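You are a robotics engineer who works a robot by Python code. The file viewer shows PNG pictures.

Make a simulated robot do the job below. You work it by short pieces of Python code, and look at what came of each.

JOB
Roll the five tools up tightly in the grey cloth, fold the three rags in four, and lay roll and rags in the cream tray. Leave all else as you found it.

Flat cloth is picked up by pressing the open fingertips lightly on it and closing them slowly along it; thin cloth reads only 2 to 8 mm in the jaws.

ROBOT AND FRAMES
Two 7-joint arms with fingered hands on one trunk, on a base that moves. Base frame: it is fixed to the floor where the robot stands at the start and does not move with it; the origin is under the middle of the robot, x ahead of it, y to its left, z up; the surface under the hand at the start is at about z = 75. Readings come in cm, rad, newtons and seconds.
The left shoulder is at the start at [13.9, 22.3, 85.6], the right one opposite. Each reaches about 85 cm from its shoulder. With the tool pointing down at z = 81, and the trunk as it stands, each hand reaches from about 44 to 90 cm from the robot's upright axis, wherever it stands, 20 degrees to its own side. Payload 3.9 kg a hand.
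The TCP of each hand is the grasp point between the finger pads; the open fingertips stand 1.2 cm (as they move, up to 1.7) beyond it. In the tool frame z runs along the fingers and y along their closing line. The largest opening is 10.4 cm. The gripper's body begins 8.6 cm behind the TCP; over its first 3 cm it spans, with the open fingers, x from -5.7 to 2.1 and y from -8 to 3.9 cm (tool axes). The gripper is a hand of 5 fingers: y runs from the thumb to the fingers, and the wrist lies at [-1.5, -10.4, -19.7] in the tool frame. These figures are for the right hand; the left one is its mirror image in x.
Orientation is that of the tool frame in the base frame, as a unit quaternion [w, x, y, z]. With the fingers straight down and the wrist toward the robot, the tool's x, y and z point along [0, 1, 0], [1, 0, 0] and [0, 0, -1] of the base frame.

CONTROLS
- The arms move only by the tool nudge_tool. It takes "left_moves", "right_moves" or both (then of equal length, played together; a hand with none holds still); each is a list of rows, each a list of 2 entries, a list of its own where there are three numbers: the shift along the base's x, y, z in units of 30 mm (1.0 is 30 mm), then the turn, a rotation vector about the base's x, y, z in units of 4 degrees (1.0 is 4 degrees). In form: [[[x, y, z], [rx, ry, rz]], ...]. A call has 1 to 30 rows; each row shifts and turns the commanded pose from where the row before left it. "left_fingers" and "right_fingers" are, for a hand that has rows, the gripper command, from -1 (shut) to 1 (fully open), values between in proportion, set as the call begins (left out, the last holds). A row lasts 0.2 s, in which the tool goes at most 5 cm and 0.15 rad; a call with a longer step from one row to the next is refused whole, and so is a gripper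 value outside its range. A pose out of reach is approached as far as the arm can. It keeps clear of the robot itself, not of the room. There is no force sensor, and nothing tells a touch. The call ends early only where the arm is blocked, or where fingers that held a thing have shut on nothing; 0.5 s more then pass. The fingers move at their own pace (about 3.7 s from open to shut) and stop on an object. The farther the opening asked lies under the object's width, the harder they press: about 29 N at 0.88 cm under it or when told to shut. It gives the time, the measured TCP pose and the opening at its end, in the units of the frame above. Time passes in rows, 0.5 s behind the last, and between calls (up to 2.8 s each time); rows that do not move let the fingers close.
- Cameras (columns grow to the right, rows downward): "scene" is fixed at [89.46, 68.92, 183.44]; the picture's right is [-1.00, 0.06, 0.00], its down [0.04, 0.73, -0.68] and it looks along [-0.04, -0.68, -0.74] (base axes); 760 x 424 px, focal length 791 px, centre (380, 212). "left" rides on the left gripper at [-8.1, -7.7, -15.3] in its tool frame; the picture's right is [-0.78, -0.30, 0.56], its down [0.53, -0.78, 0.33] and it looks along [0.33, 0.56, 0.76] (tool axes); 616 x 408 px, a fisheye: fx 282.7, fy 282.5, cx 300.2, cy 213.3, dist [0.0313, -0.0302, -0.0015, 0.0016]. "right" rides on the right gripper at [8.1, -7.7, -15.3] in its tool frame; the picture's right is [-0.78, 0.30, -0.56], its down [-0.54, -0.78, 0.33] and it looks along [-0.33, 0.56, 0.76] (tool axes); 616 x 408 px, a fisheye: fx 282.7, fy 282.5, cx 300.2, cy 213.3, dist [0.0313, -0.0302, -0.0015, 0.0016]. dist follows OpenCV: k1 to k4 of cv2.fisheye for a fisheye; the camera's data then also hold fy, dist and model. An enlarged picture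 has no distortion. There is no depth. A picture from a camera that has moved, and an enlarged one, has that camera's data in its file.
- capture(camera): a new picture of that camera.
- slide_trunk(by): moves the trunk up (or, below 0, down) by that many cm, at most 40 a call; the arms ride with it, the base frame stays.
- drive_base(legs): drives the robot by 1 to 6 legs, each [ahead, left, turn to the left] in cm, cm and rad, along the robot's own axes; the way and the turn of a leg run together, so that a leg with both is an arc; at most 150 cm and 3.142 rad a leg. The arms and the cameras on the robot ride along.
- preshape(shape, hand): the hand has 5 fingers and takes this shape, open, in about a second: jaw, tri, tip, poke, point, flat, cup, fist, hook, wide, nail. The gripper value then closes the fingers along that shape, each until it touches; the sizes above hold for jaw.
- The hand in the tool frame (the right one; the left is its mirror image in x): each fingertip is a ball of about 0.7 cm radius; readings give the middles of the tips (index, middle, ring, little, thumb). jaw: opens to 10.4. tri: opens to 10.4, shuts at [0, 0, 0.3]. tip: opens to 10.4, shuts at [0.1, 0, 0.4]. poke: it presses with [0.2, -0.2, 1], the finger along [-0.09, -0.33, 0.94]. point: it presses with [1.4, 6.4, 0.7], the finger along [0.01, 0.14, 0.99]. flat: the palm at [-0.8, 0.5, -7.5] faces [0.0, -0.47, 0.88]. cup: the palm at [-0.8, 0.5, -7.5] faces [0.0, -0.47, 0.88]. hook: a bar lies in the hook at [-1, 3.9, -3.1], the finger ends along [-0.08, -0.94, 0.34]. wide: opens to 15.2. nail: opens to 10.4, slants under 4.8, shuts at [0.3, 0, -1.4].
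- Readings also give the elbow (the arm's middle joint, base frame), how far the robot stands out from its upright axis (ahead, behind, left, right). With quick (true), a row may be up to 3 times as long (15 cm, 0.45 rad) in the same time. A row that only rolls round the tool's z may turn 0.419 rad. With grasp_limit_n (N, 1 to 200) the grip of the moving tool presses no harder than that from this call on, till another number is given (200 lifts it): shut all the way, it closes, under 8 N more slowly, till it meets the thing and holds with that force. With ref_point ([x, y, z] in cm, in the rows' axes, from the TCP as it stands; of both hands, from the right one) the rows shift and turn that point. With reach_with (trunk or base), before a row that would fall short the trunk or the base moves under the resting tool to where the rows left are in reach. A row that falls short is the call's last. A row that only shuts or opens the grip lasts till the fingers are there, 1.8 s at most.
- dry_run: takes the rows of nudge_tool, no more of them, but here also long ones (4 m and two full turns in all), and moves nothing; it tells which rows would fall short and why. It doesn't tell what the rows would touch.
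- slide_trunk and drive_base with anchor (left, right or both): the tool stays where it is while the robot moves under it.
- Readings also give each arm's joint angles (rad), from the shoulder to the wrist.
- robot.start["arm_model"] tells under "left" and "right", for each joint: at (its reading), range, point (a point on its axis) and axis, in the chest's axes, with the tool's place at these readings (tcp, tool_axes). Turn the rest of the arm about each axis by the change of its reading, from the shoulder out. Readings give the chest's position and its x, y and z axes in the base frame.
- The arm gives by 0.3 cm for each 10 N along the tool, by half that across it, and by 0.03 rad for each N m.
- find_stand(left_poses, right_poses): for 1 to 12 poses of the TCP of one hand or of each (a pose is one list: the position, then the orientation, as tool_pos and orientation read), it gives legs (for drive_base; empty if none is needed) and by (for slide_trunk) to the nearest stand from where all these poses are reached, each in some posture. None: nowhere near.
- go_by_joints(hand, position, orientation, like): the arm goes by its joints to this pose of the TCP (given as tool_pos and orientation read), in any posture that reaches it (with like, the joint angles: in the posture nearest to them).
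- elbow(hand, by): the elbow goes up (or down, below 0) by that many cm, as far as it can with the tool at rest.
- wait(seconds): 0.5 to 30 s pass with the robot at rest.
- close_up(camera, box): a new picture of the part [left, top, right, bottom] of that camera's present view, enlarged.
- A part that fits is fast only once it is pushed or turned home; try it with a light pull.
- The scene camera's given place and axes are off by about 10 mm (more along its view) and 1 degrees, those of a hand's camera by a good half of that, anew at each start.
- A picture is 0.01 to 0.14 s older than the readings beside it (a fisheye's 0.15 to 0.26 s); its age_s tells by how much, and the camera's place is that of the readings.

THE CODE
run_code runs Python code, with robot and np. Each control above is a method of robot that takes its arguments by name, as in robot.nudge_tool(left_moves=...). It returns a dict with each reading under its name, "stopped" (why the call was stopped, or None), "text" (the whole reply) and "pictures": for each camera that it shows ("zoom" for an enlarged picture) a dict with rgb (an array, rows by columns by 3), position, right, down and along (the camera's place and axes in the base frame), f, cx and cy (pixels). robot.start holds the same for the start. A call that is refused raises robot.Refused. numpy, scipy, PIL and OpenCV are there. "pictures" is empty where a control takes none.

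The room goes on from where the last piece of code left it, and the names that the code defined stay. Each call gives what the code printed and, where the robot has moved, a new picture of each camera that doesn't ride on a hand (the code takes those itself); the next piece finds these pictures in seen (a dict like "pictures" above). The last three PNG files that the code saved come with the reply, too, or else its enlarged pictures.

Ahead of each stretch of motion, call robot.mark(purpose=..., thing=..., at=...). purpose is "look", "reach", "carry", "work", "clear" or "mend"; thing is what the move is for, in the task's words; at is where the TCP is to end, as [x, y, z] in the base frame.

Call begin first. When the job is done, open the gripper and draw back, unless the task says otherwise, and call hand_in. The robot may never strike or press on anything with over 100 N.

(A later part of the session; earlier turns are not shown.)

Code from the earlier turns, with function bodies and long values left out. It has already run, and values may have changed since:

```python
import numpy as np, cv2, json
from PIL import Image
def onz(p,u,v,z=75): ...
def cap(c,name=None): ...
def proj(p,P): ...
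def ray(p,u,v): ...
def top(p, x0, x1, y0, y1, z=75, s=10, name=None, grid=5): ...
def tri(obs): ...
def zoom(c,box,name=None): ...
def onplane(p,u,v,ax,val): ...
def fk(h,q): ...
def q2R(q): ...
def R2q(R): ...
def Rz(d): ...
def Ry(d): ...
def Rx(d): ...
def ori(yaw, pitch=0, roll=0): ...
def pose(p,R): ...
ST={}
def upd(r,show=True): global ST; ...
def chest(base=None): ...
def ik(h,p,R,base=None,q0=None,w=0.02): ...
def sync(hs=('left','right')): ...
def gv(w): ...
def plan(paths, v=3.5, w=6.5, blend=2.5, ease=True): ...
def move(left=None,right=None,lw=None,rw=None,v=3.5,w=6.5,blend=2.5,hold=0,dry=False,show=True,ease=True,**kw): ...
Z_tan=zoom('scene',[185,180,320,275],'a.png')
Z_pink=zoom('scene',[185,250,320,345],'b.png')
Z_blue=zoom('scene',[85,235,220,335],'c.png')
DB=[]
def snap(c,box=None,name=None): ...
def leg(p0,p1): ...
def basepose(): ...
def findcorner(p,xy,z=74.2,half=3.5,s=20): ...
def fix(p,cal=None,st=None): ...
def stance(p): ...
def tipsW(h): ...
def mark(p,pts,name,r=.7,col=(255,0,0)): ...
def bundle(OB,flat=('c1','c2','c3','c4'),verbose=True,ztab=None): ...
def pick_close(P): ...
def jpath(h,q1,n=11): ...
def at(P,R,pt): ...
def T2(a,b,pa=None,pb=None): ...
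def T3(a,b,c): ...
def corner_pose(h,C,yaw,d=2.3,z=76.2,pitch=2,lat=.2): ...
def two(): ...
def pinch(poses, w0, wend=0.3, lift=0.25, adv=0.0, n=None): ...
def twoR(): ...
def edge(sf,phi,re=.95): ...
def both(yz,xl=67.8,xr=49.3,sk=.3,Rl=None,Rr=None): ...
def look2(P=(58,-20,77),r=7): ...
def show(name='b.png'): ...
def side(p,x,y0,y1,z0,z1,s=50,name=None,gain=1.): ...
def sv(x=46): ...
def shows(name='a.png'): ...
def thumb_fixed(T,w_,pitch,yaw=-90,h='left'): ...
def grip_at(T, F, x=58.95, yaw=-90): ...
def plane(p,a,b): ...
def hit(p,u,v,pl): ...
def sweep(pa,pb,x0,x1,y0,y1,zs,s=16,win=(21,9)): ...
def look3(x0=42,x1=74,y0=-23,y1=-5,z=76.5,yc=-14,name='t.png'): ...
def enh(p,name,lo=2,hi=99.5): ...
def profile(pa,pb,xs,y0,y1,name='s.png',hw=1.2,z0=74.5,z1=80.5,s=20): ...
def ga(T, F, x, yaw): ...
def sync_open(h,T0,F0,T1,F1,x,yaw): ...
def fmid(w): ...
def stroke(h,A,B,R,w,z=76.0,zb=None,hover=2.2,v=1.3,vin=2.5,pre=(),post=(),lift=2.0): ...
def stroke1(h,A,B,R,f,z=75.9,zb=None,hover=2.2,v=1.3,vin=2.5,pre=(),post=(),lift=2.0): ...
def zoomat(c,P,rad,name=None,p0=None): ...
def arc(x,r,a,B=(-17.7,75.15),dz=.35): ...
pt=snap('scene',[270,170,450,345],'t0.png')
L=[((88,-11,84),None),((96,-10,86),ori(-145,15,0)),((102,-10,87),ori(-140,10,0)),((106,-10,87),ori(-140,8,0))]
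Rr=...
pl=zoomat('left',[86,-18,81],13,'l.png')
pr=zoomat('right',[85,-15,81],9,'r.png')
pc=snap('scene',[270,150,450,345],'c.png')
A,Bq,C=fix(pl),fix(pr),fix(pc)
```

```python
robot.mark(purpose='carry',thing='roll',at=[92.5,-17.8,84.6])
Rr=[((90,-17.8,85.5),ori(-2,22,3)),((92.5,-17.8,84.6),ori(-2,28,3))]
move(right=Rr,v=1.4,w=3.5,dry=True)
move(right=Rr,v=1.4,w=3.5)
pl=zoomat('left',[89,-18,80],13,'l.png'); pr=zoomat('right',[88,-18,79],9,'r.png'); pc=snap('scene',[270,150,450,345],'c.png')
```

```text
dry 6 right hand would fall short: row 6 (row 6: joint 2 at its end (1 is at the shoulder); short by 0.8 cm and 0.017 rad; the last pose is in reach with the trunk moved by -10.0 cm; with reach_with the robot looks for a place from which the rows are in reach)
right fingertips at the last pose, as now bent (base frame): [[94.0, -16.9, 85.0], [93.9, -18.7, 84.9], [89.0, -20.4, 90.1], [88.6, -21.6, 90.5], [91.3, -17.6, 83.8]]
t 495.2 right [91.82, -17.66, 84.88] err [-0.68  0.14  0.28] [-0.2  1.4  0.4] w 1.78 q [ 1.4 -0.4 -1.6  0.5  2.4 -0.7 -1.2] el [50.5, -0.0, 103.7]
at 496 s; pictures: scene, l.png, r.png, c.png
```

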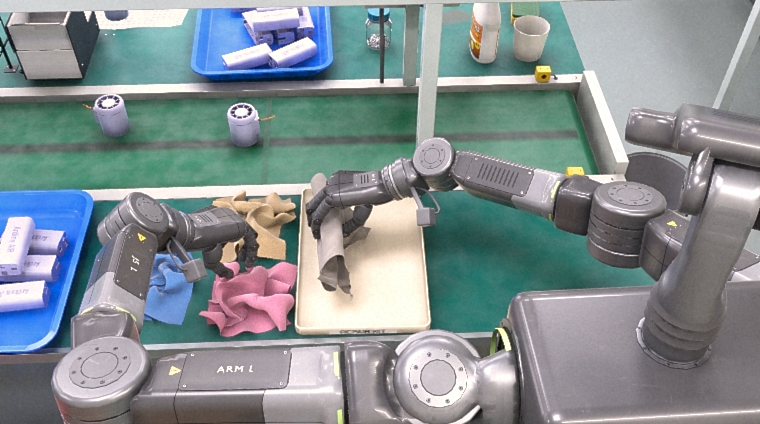

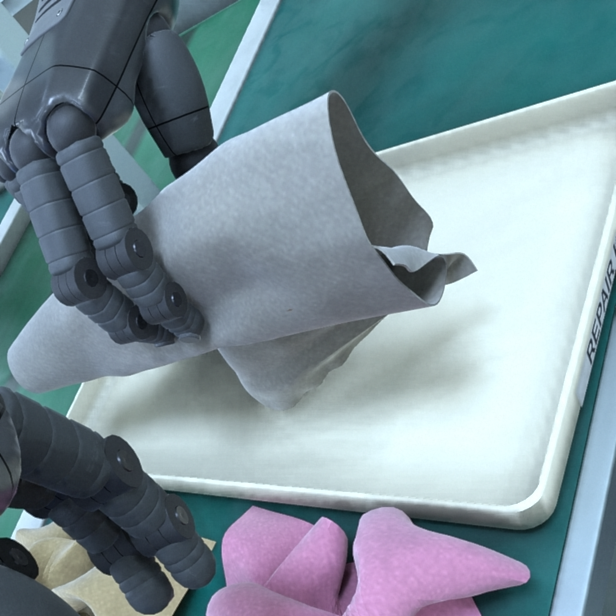

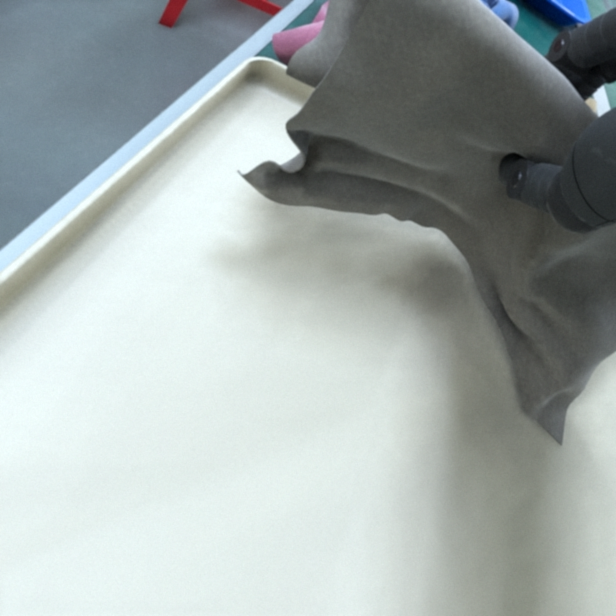

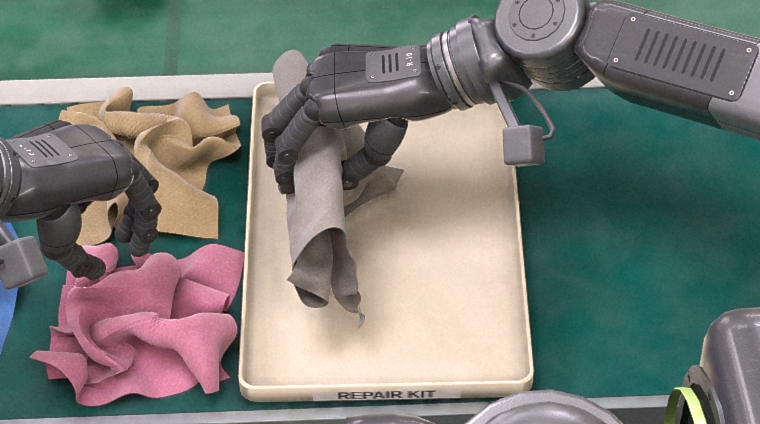

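```python
sync(['right'])
robot.mark(purpose='carry',thing='roll',at=[83.5,-17.8,80.3])
Rr=[((88.5,-17.8,84.0),ori(-2,28,3)),((85.5,-17.8,82.2),ori(-2,27,3)),((83.5,-17.8,80.3),ori(-2,24,3))]
move(right=Rr,v=1.2,w=3.5,dry=True)
move(right=Rr,v=1.2,w=3.5)
pl=zoomat('left',[84,-18,78],12,'l.png'); pr=zoomat('right',[83,-18,78],7,'r.png'); pc=snap('scene',[290,170,440,345],'c.png')
```

```text
dry 10 every row is in reach
right fingertips at the last pose, as now bent (base frame): [[84.9, -17.0, 80.7], [84.9, -18.8, 80.5], [80.3, -20.5, 86.0], [80.0, -21.7, 86.4], [82.2, -17.6, 79.5]]
t 498.1 right [83.52, -17.72, 80.36] err [0.02 0.08 0.06] [ 0.5  0.2 -0.2] w 1.78 q [ 1.3 -0.1 -1.6  0.9  2.3 -0.6 -1.1] el [41.5, -2.2, 101.1]
at 498 s; pictures: scene, l.png, r.png, c.png
```

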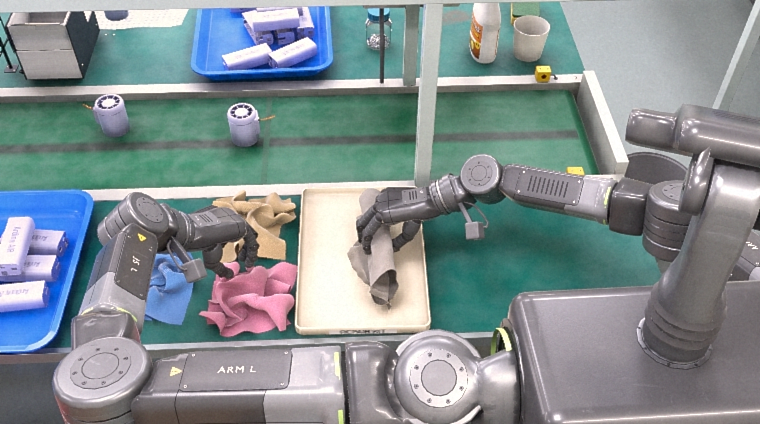

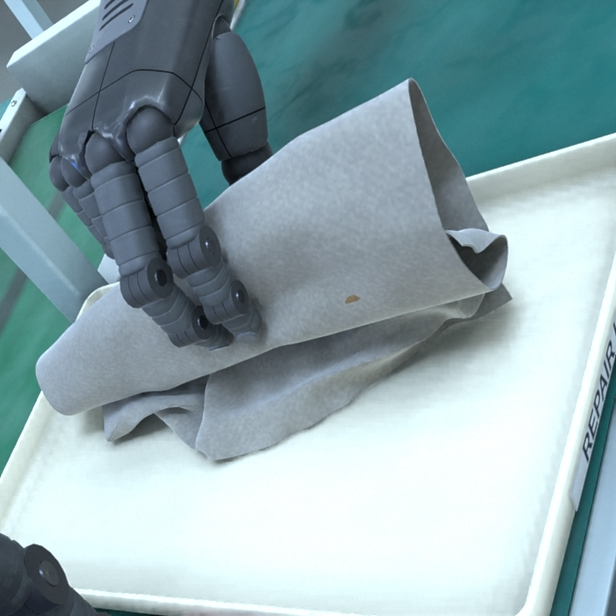

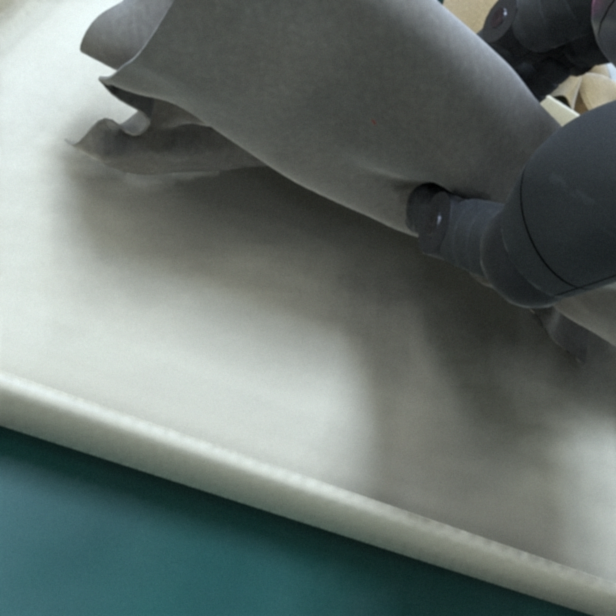

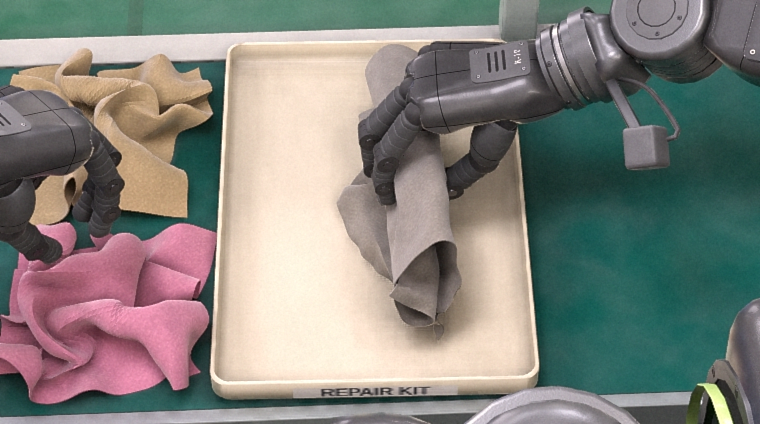

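```python
robot.mark(purpose='carry',thing='roll',at=[79.3,-17.8,77.1])
Rr=[((81,-17.8,78.5),ori(-2,10,2)),((79.3,-17.8,77.1),ori(-2,-7,1))]
move(right=Rr,v=1.0,w=4.5,dry=True)
move(right=Rr,v=1.0,w=4.5)
print(tipsW('right').round(2))
pl=zoomat('left',[81,-18,78],12,'l.png'); pr=zoomat('right',[80,-17,78],9,'r.png'); pc=snap('scene',[290,170,440,345],'c.png')
```

```text
dry 8 every row is in reach
right fingertips at the last pose, as now bent (base frame): [[80.7, -16.9, 76.7], [80.6, -18.7, 76.5], [79.6, -20.4, 83.7], [79.5, -21.6, 84.2], [77.8, -17.6, 77.1]]
t 500.1 right [79.44, -17.72, 77.61] err [0.14 0.08 0.51] [-0.3 -0.3 -0.4] w 1.79 q [ 1.4 -0.3 -1.7  0.7  1.7 -0.9 -0.6] el [46.8, -1.8, 104.5]
[[ 80.94 -16.86  77.  ]
 [ 80.71 -18.71  77.03]
 [ 79.71 -20.27  84.14]
 [ 79.6  -21.52  84.7 ]
 [ 77.99 -17.58  77.55]]
at 500 s; pictures: scene, l.png, r.png, c.png
```

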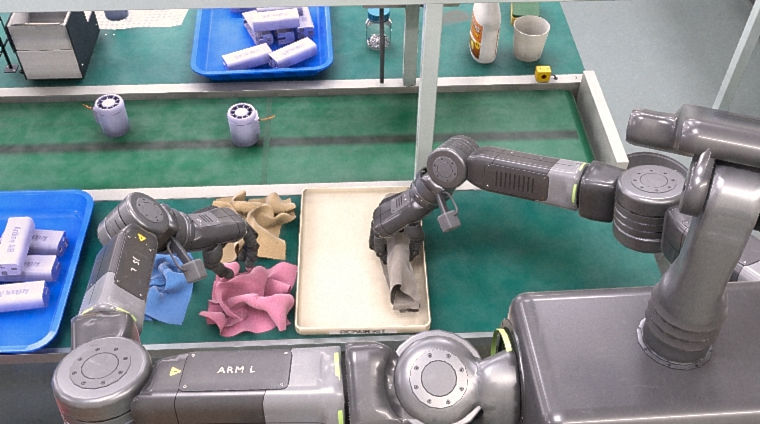

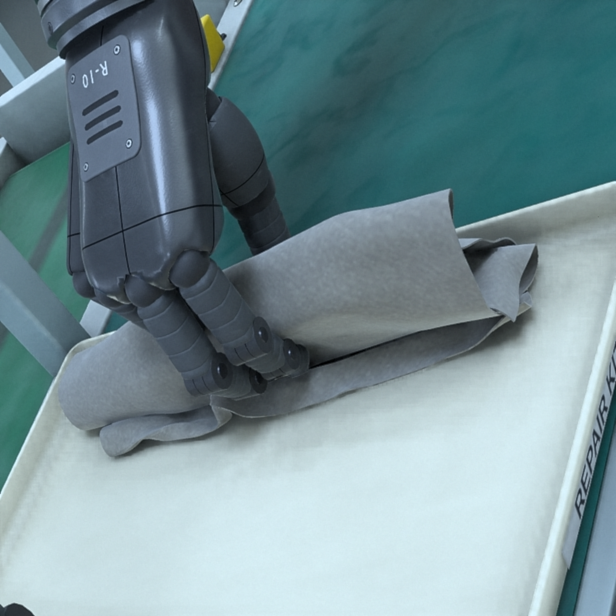

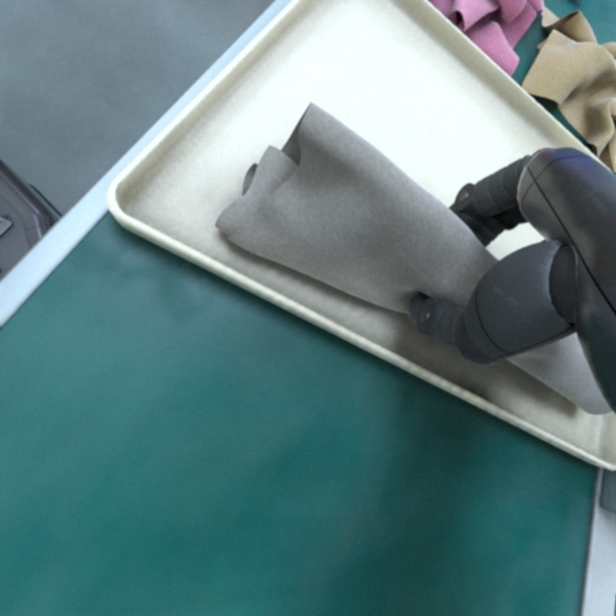

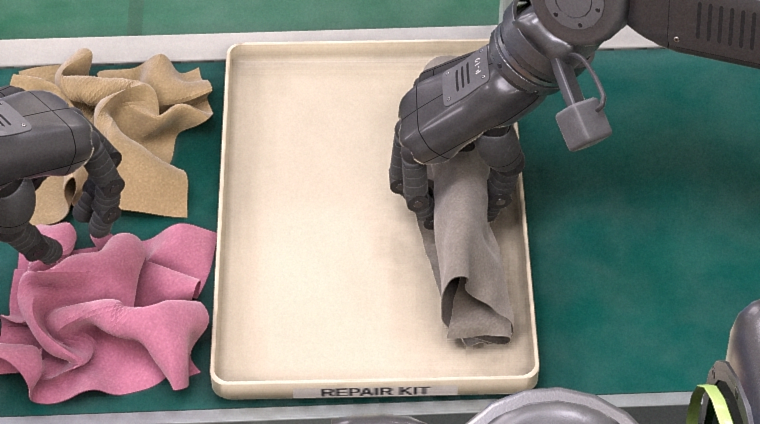

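```python
robot.mark(purpose='clear',thing='roll',at=[80.9,-17.8,77.6])
move(right=[((80.1,-17.8,77.45),None)],rw=4.0,v=.22,ease=False)
pl=zoomat('left',[81,-18,78],12,'a.png')
move(right=[((80.9,-17.8,77.6),None)],rw=6.3,v=.2,ease=False)
print(tipsW('right').round(2))
pl=zoomat('left',[81,-18,78],12,'l.png'); pr=zoomat('right',[80,-17,78],9,'r.png'); pc=snap('scene',[290,170,440,345],'c.png')
```

```text
t 501.6 right [80.13, -17.77, 77.51] err [0.03 0.03 0.06] [ 0.2 -0.1 -0.3] w 4.16 q [ 1.4 -0.3 -1.6  0.7  1.8 -1.  -0.7] el [48.0, -1.3, 104.4]
t 503.3 right [80.95, -17.78, 77.69] err [0.05 0.02 0.09] [ 0.2 -0.1 -0.3] w 6.52 q [ 1.4 -0.4 -1.6  0.6  1.8 -1.  -0.7] el [49.2, -0.9, 104.5]
[[ 84.68 -17.06  76.81]
 [ 84.67 -18.84  76.8 ]
 [ 80.85 -20.27  83.2 ]
 [ 80.62 -21.65  83.89]
 [ 77.01 -17.63  77.87]]
at 503 s; pictures: scene, l.png, r.png, c.png
```

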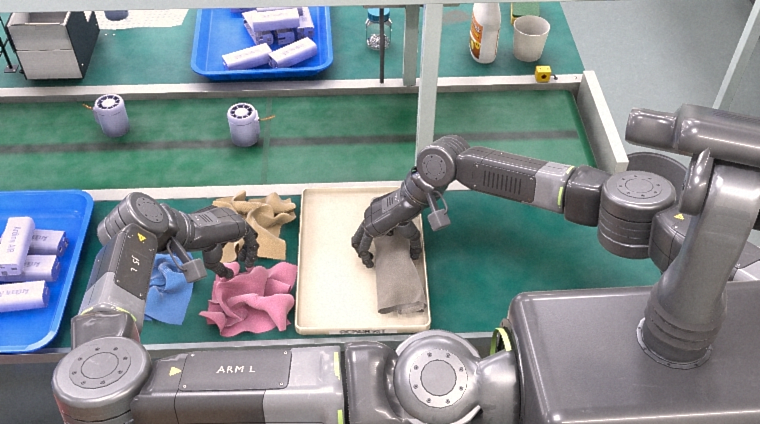

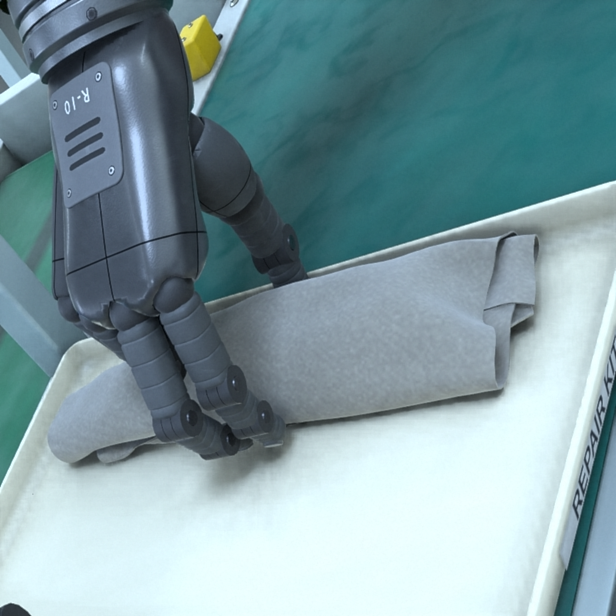

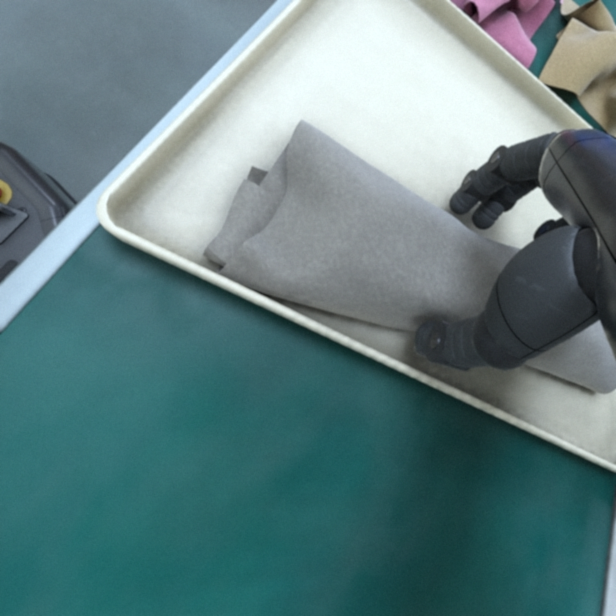

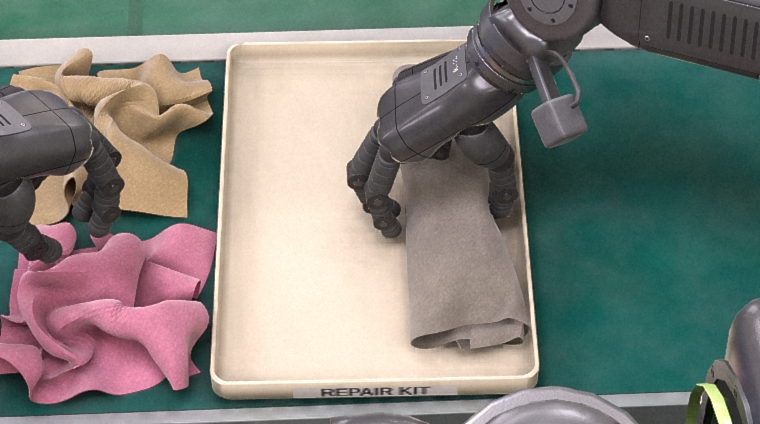

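```python
robot.mark(purpose='clear',thing='roll',at=[68,-14,88])
move(right=[((80.9,-17.8,82.5),None),((76,-17,87),ori(-25,0,0))],v=[1.2,2.2],blend=1.5)
pa=zoomat('right',[80,-19,77],15,'a.png')
pl=zoomat('left',[81,-19,78],13,'l.png'); pc=snap('scene',[290,170,440,345],'c.png')
Image.fromarray(np.hstack([top(fix(q),73,90,-36,-3,76.8,20,None,grid=2) for q in(pc,pl,pa)])).save('t.png')
```

```text
t 506.2 right [75.95, -17.01, 87.01] err [-0.05 -0.01  0.01] [ 0.2 -0.3 -0.2] w 6.53 q [ 1.6  0.  -1.6  1.4  1.3 -0.9  0.3] el [36.7, -4.6, 109.2]
at 506 s; pictures: scene, l.png, c.png, t.png
```

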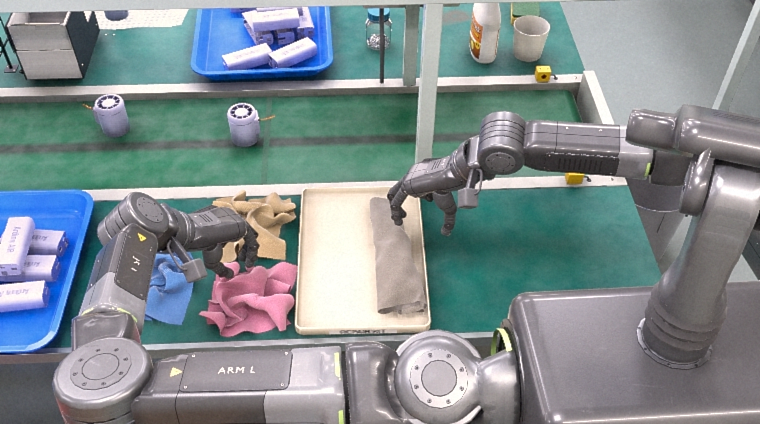

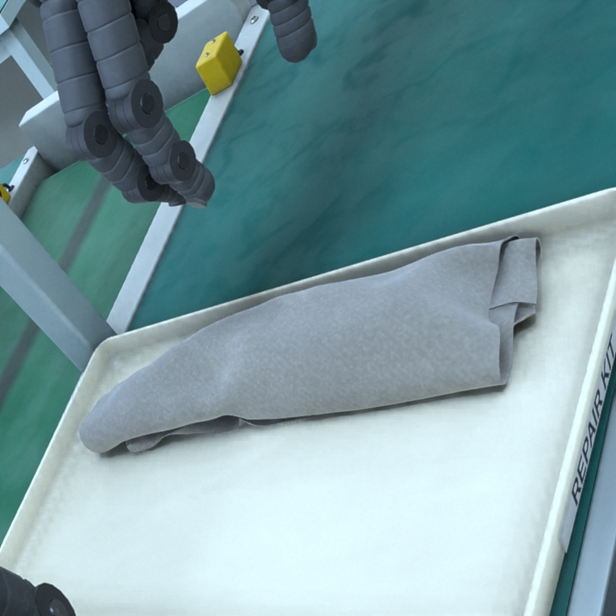

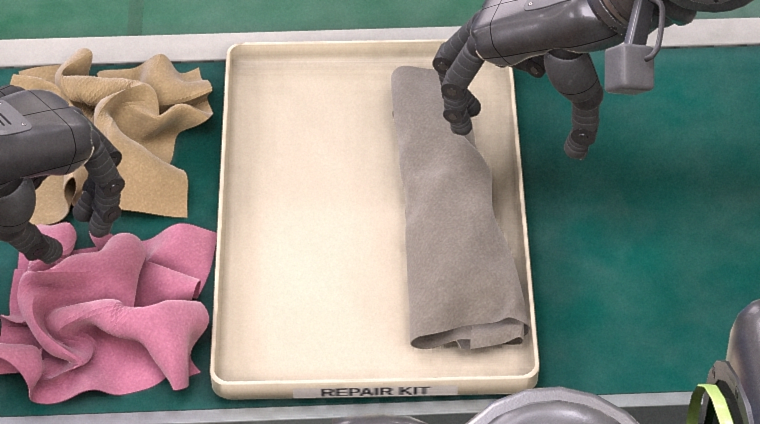

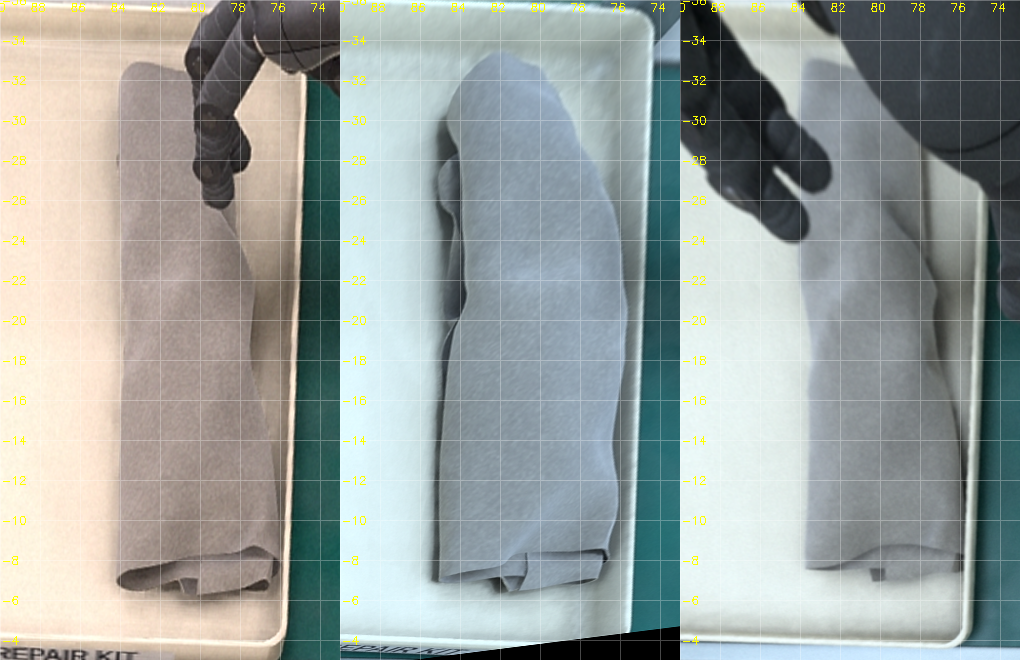

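```python
def hmap(pa,pb,x0,x1,y0,y1,z0=74.8,z1=80.5,s=12,dz=.12,win=5):
    A,B=fix(pa),fix(pb); zs=np.arange(z0,z1,dz); sc=[]
    def g(im):
        a=cv2.cvtColor(im,cv2.COLOR_RGB2GRAY).astype(np.float32)
        a=cv2.GaussianBlur(a,(0,0),.8)-cv2.GaussianBlur(a,(0,0),3)
        return a/np.sqrt(cv2.GaussianBlur(a*a,(0,0),4)+.05)
    for z in zs:
        a=g(top(A,x0,x1,y0,y1,z,s,None,0)); b=g(top(B,x0,x1,y0,y1,z,s,None,0))
        sc.append(np.max([cv2.GaussianBlur(a*np.roll(b,(d,e),(0,1)),(0,0),win) for d in(-1,0,1) for e in(-1,0,1)],0))
    sc=np.array(sc); return zs[sc.argmax(0)],sc.max(0)
for u,v,n in[((622,232),None,None)]: pass
pk=zoomat('left',[106,-12,76],11,'l.png')
z1=snap('scene',[195,245,305,345],'a.png'); z2=snap('scene',[95,235,205,335],'b.png')
```

```text
at 506 s; pictures: l.png, a.png, b.png
```

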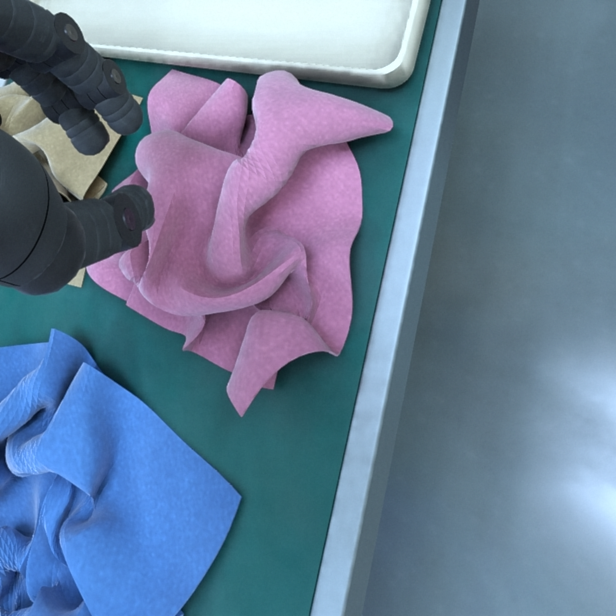

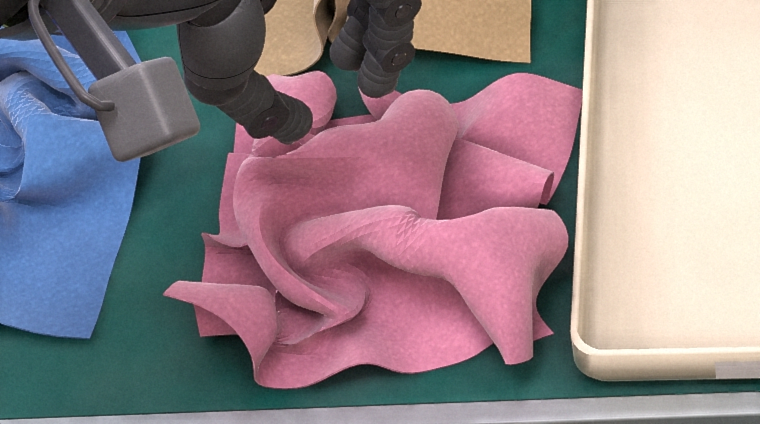

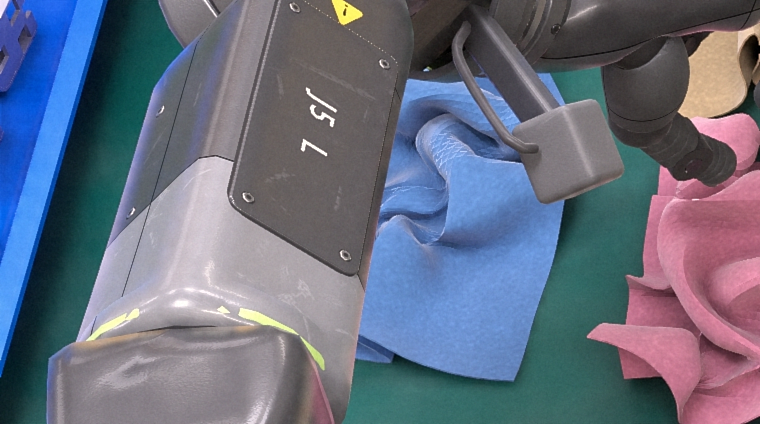

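```python
for n,Z in (('a.png',Z_pink),('b.png',Z_tan),('c.png',Z_blue)):
    Z=dict(Z); Z['cam']='scene'
    box={'a.png':(95,119,-26,-2),'b.png':(95,119,-40,-16),'c.png':(113,137,-28,-4)}[n]
    t=top(fix(Z),*box,75.5,25,None,grid=2); im=Image.fromarray(Z['rgb']); print(im.size)
    im=np.array(im.resize((int(im.size[0]*600/im.size[1]),600),Image.LANCZOS))
    Image.fromarray(np.hstack([im,t])).save(n)
```

```text
(760, 424)
(760, 424)
(760, 424)
at 506 s; pictures: a.png, b.png, c.png
```

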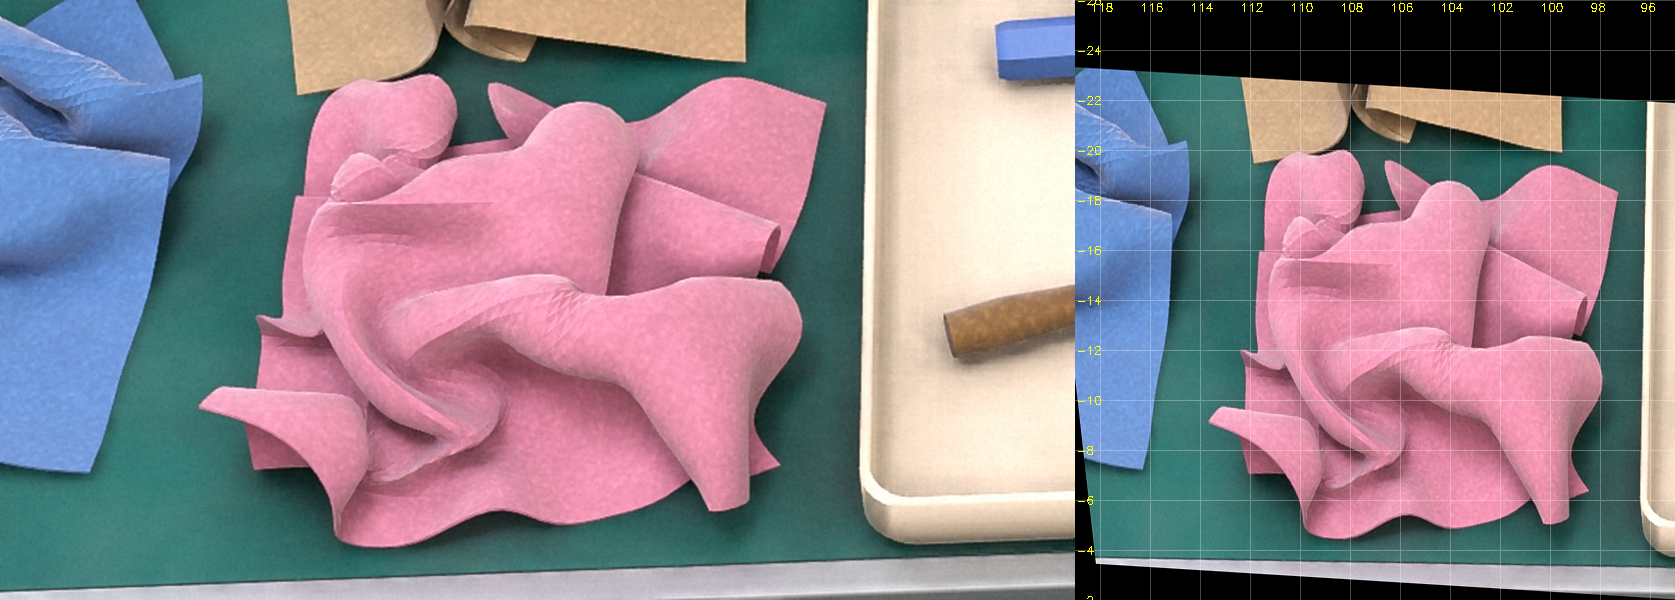

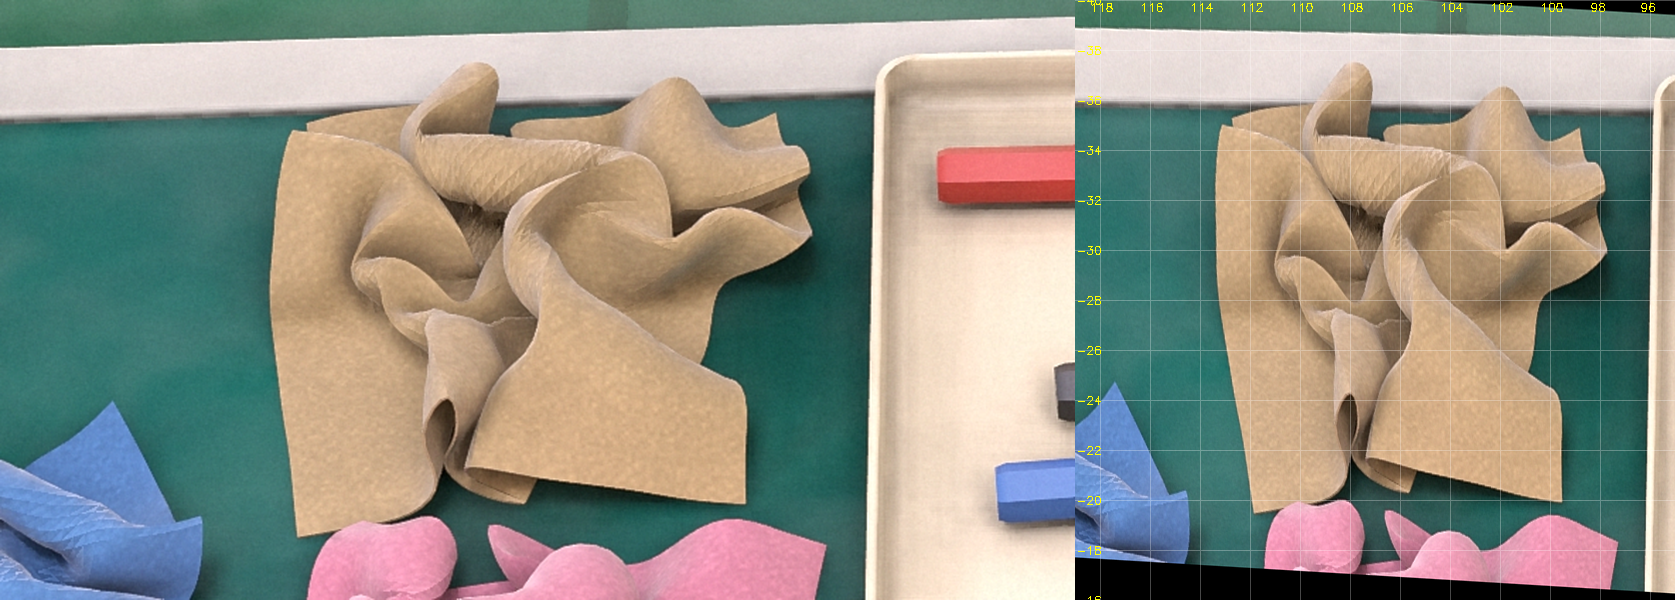

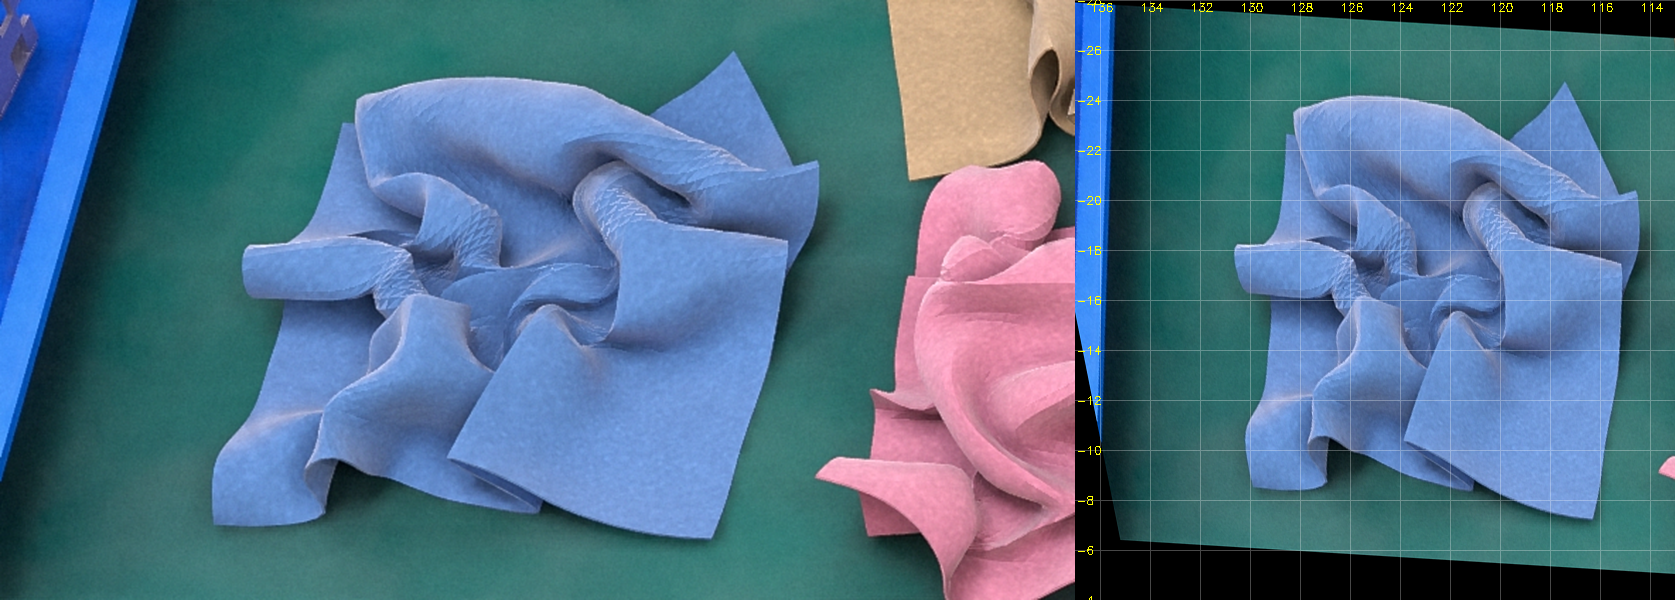

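```python
a=snap('right'); b=snap('left')
Image.fromarray(np.vstack([a['rgb'],b['rgb']])).resize((924,1224),Image.LANCZOS).save('a.png')
for k,p in robot.start['pictures'].items(): print(k,p['rgb'].shape)
print([(p['id'],p['cam'],np.round(p['base'],1).tolist()) for p in DB[:30]])
```

```text
scene (424, 760, 3)
right (408, 616, 3)
left (408, 616, 3)
[(0, 'scene', [0.3, 0.2, -0.0]), (1, 'scene', [0.3, 0.2, -0.0]), (2, 'left', [0.3, 0.2, -0.0]), (3, 'right', [0.3, 0.2, -0.0]), (4, 'right', [0.3, 0.2, -0.0]), (5, 'left', [0.3, 0.2, -0.0]), (6, 'left', [15.8, 24.1, -0.9]), (7, 'right', [15.8, 24.1, -0.9]), (8, 'left', [58.1, 31.0, -1.6]), (9, 'right', [58.1, 31.0, -1.6]), (10, 'left', [58.1, 31.0, -1.6]), (11, 'left', [58.1, 31.0, -1.6]), (12, 'left', [58.1, 31.0, -1.6]), (13, 'left', [58.1, 31.0, -1.6]), (14, 'right', [58.1, 31.0, -1.6]), (15, 'right', [58.1, 31.0, -1.6]), (16, 'right', [58.1, 31.0, -1.6]), (17, 'right', [58.1, 31.0, -1.6]), (18, 'left', [58.1, 31.0, -1.6]), (19, 'right', [58.1, 31.0, -1.6]), (20, 'right', [58.1, 31.0, -1.6]), (21, 'right', [58.1, 31.0, -1.6]), (22, 'left', [58.1, 31.0, -1.6]), (23, 'right', [58.1, 31.0, -1.6]), (24, 'right', [58.1, 31.0, -1.6]), (25, 'right', [58.1, 31.0, -1.6]), (26, 'right', [58.1, 31.0, -1.6]), (27, 'scene', [58.1, 31.0, -1.6]), (28, 'left', [58.1, 31.0, -1.6]), (29, 'right', [58.1, 31.0, -1.6])]
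at 506 s; pictures: a.png
```

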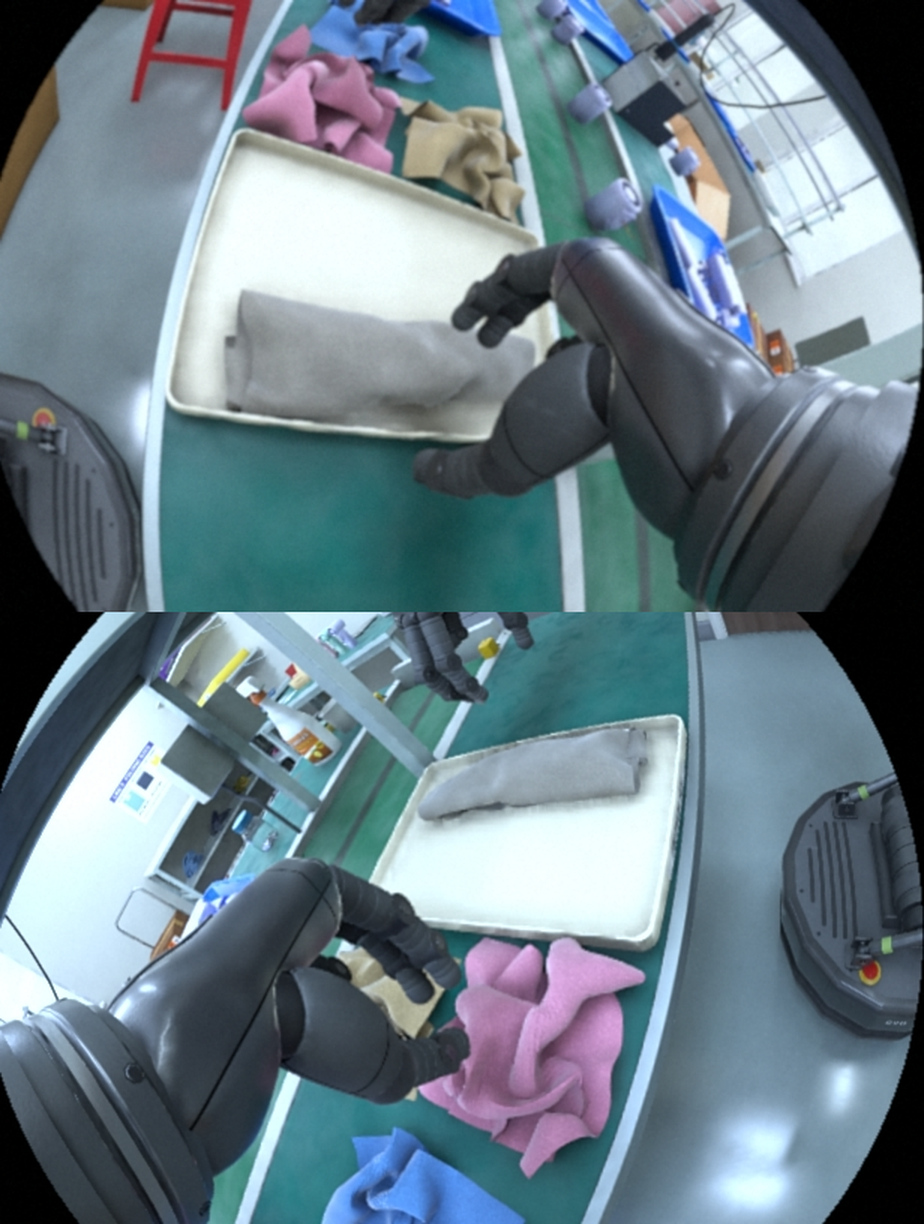

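```python
ims=[top(fix(q),20,200,-20,100,0,3.4,None,grid=10) for q in(a,b,DB[6],DB[7])]
Image.fromarray(np.vstack([np.hstack(ims[:2]),np.hstack(ims[2:])])).save('t.png')
Image.fromarray(np.vstack([np.hstack([DB[2]['rgb'][:408,:616],DB[3]['rgb'][:408,:616]]),np.hstack([DB[6]['rgb'][:408,:616],DB[7]['rgb'][:408,:616]])])).save('a.png')
```

```text
at 506 s; pictures: t.png, a.png
```

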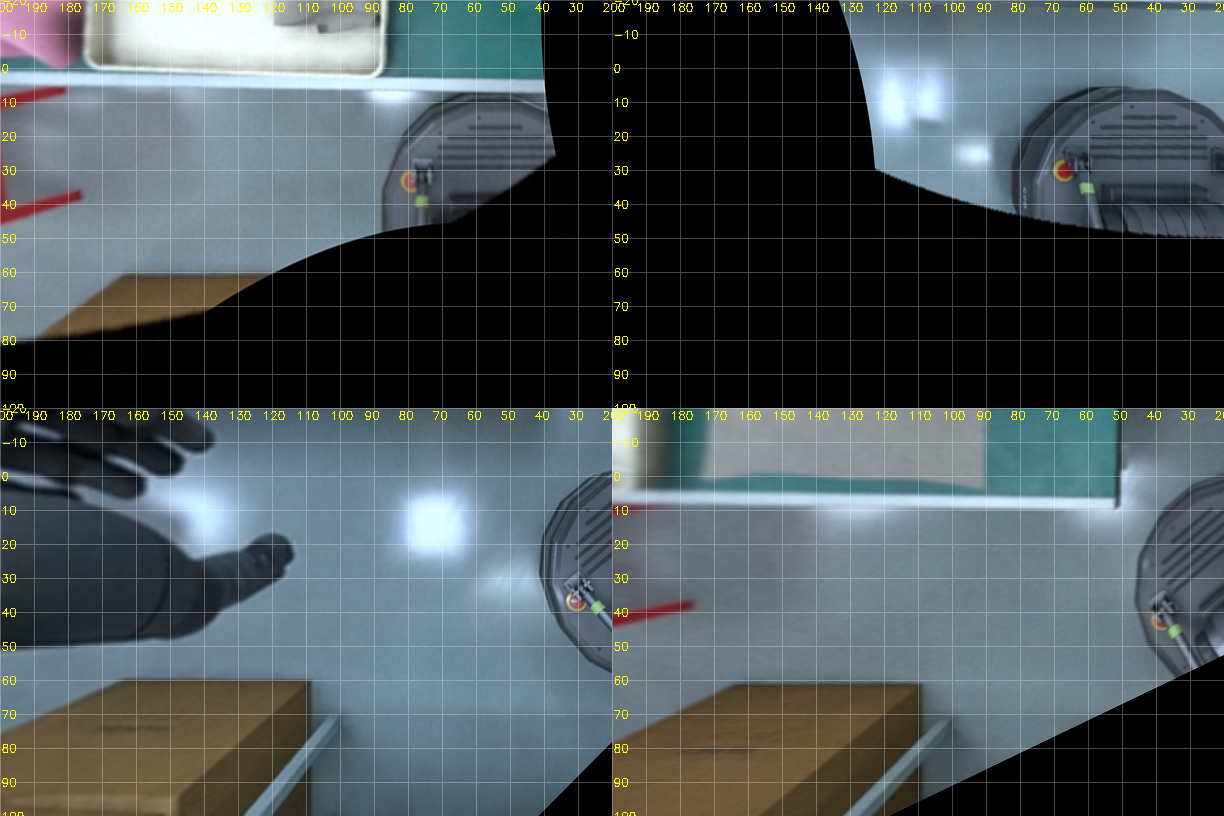

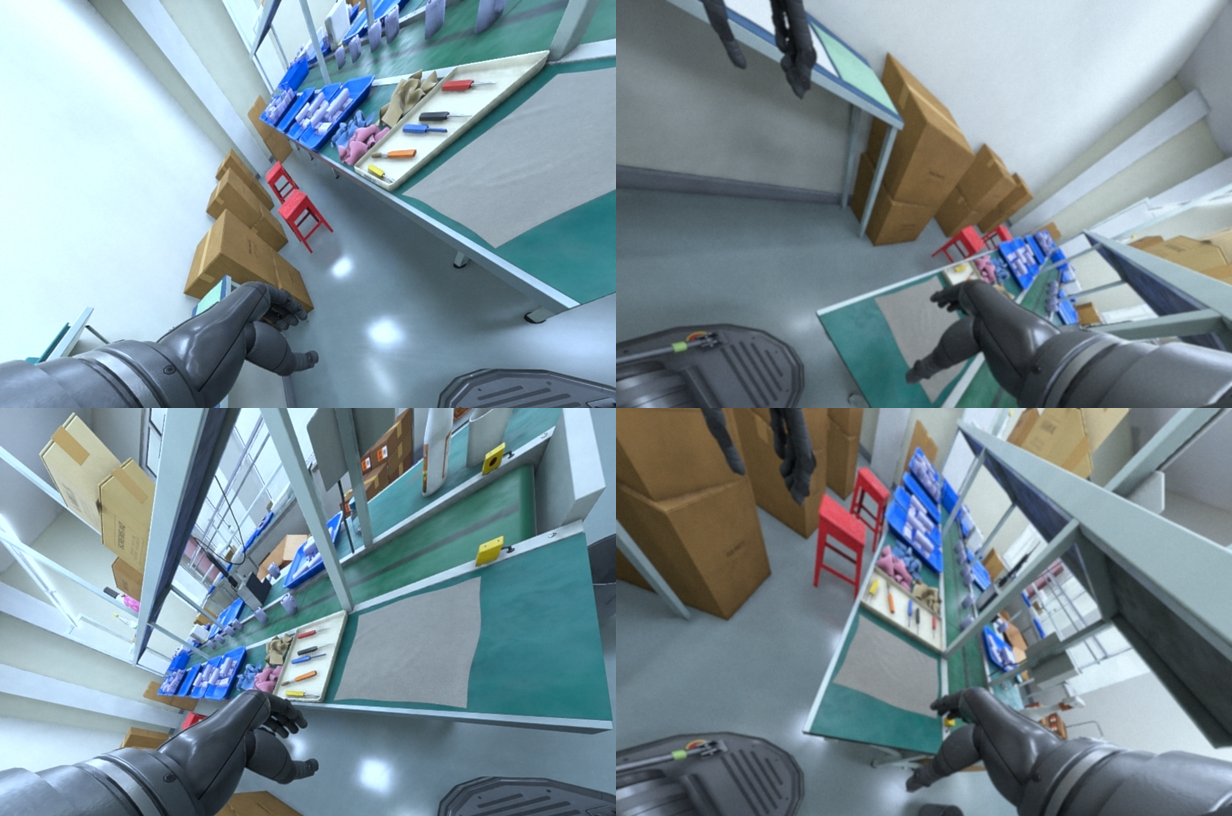

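```python
robot.mark(purpose='reach',thing='rags',at=[98,-17,87])
r=upd(robot.drive_base(legs=[leg(basepose(),(80,31,-90))]),False); print(r['stopped'],basepose(),ST['left_tool_pos'],ST['right_tool_pos']); sync()
pr=zoomat('right',[102,-14,76],9,'r.png'); pl=zoomat('left',[104,-13,76],10,'l.png'); pc=snap('scene',[195,245,305,345],'c.png')
```

```text
None (80.36, 31.08, np.float64(-90.06896539456541)) [128.02, -10.03, 86.73] [98.11, -17.05, 86.99]
at 509 s; pictures: scene, r.png, l.png, c.png
```

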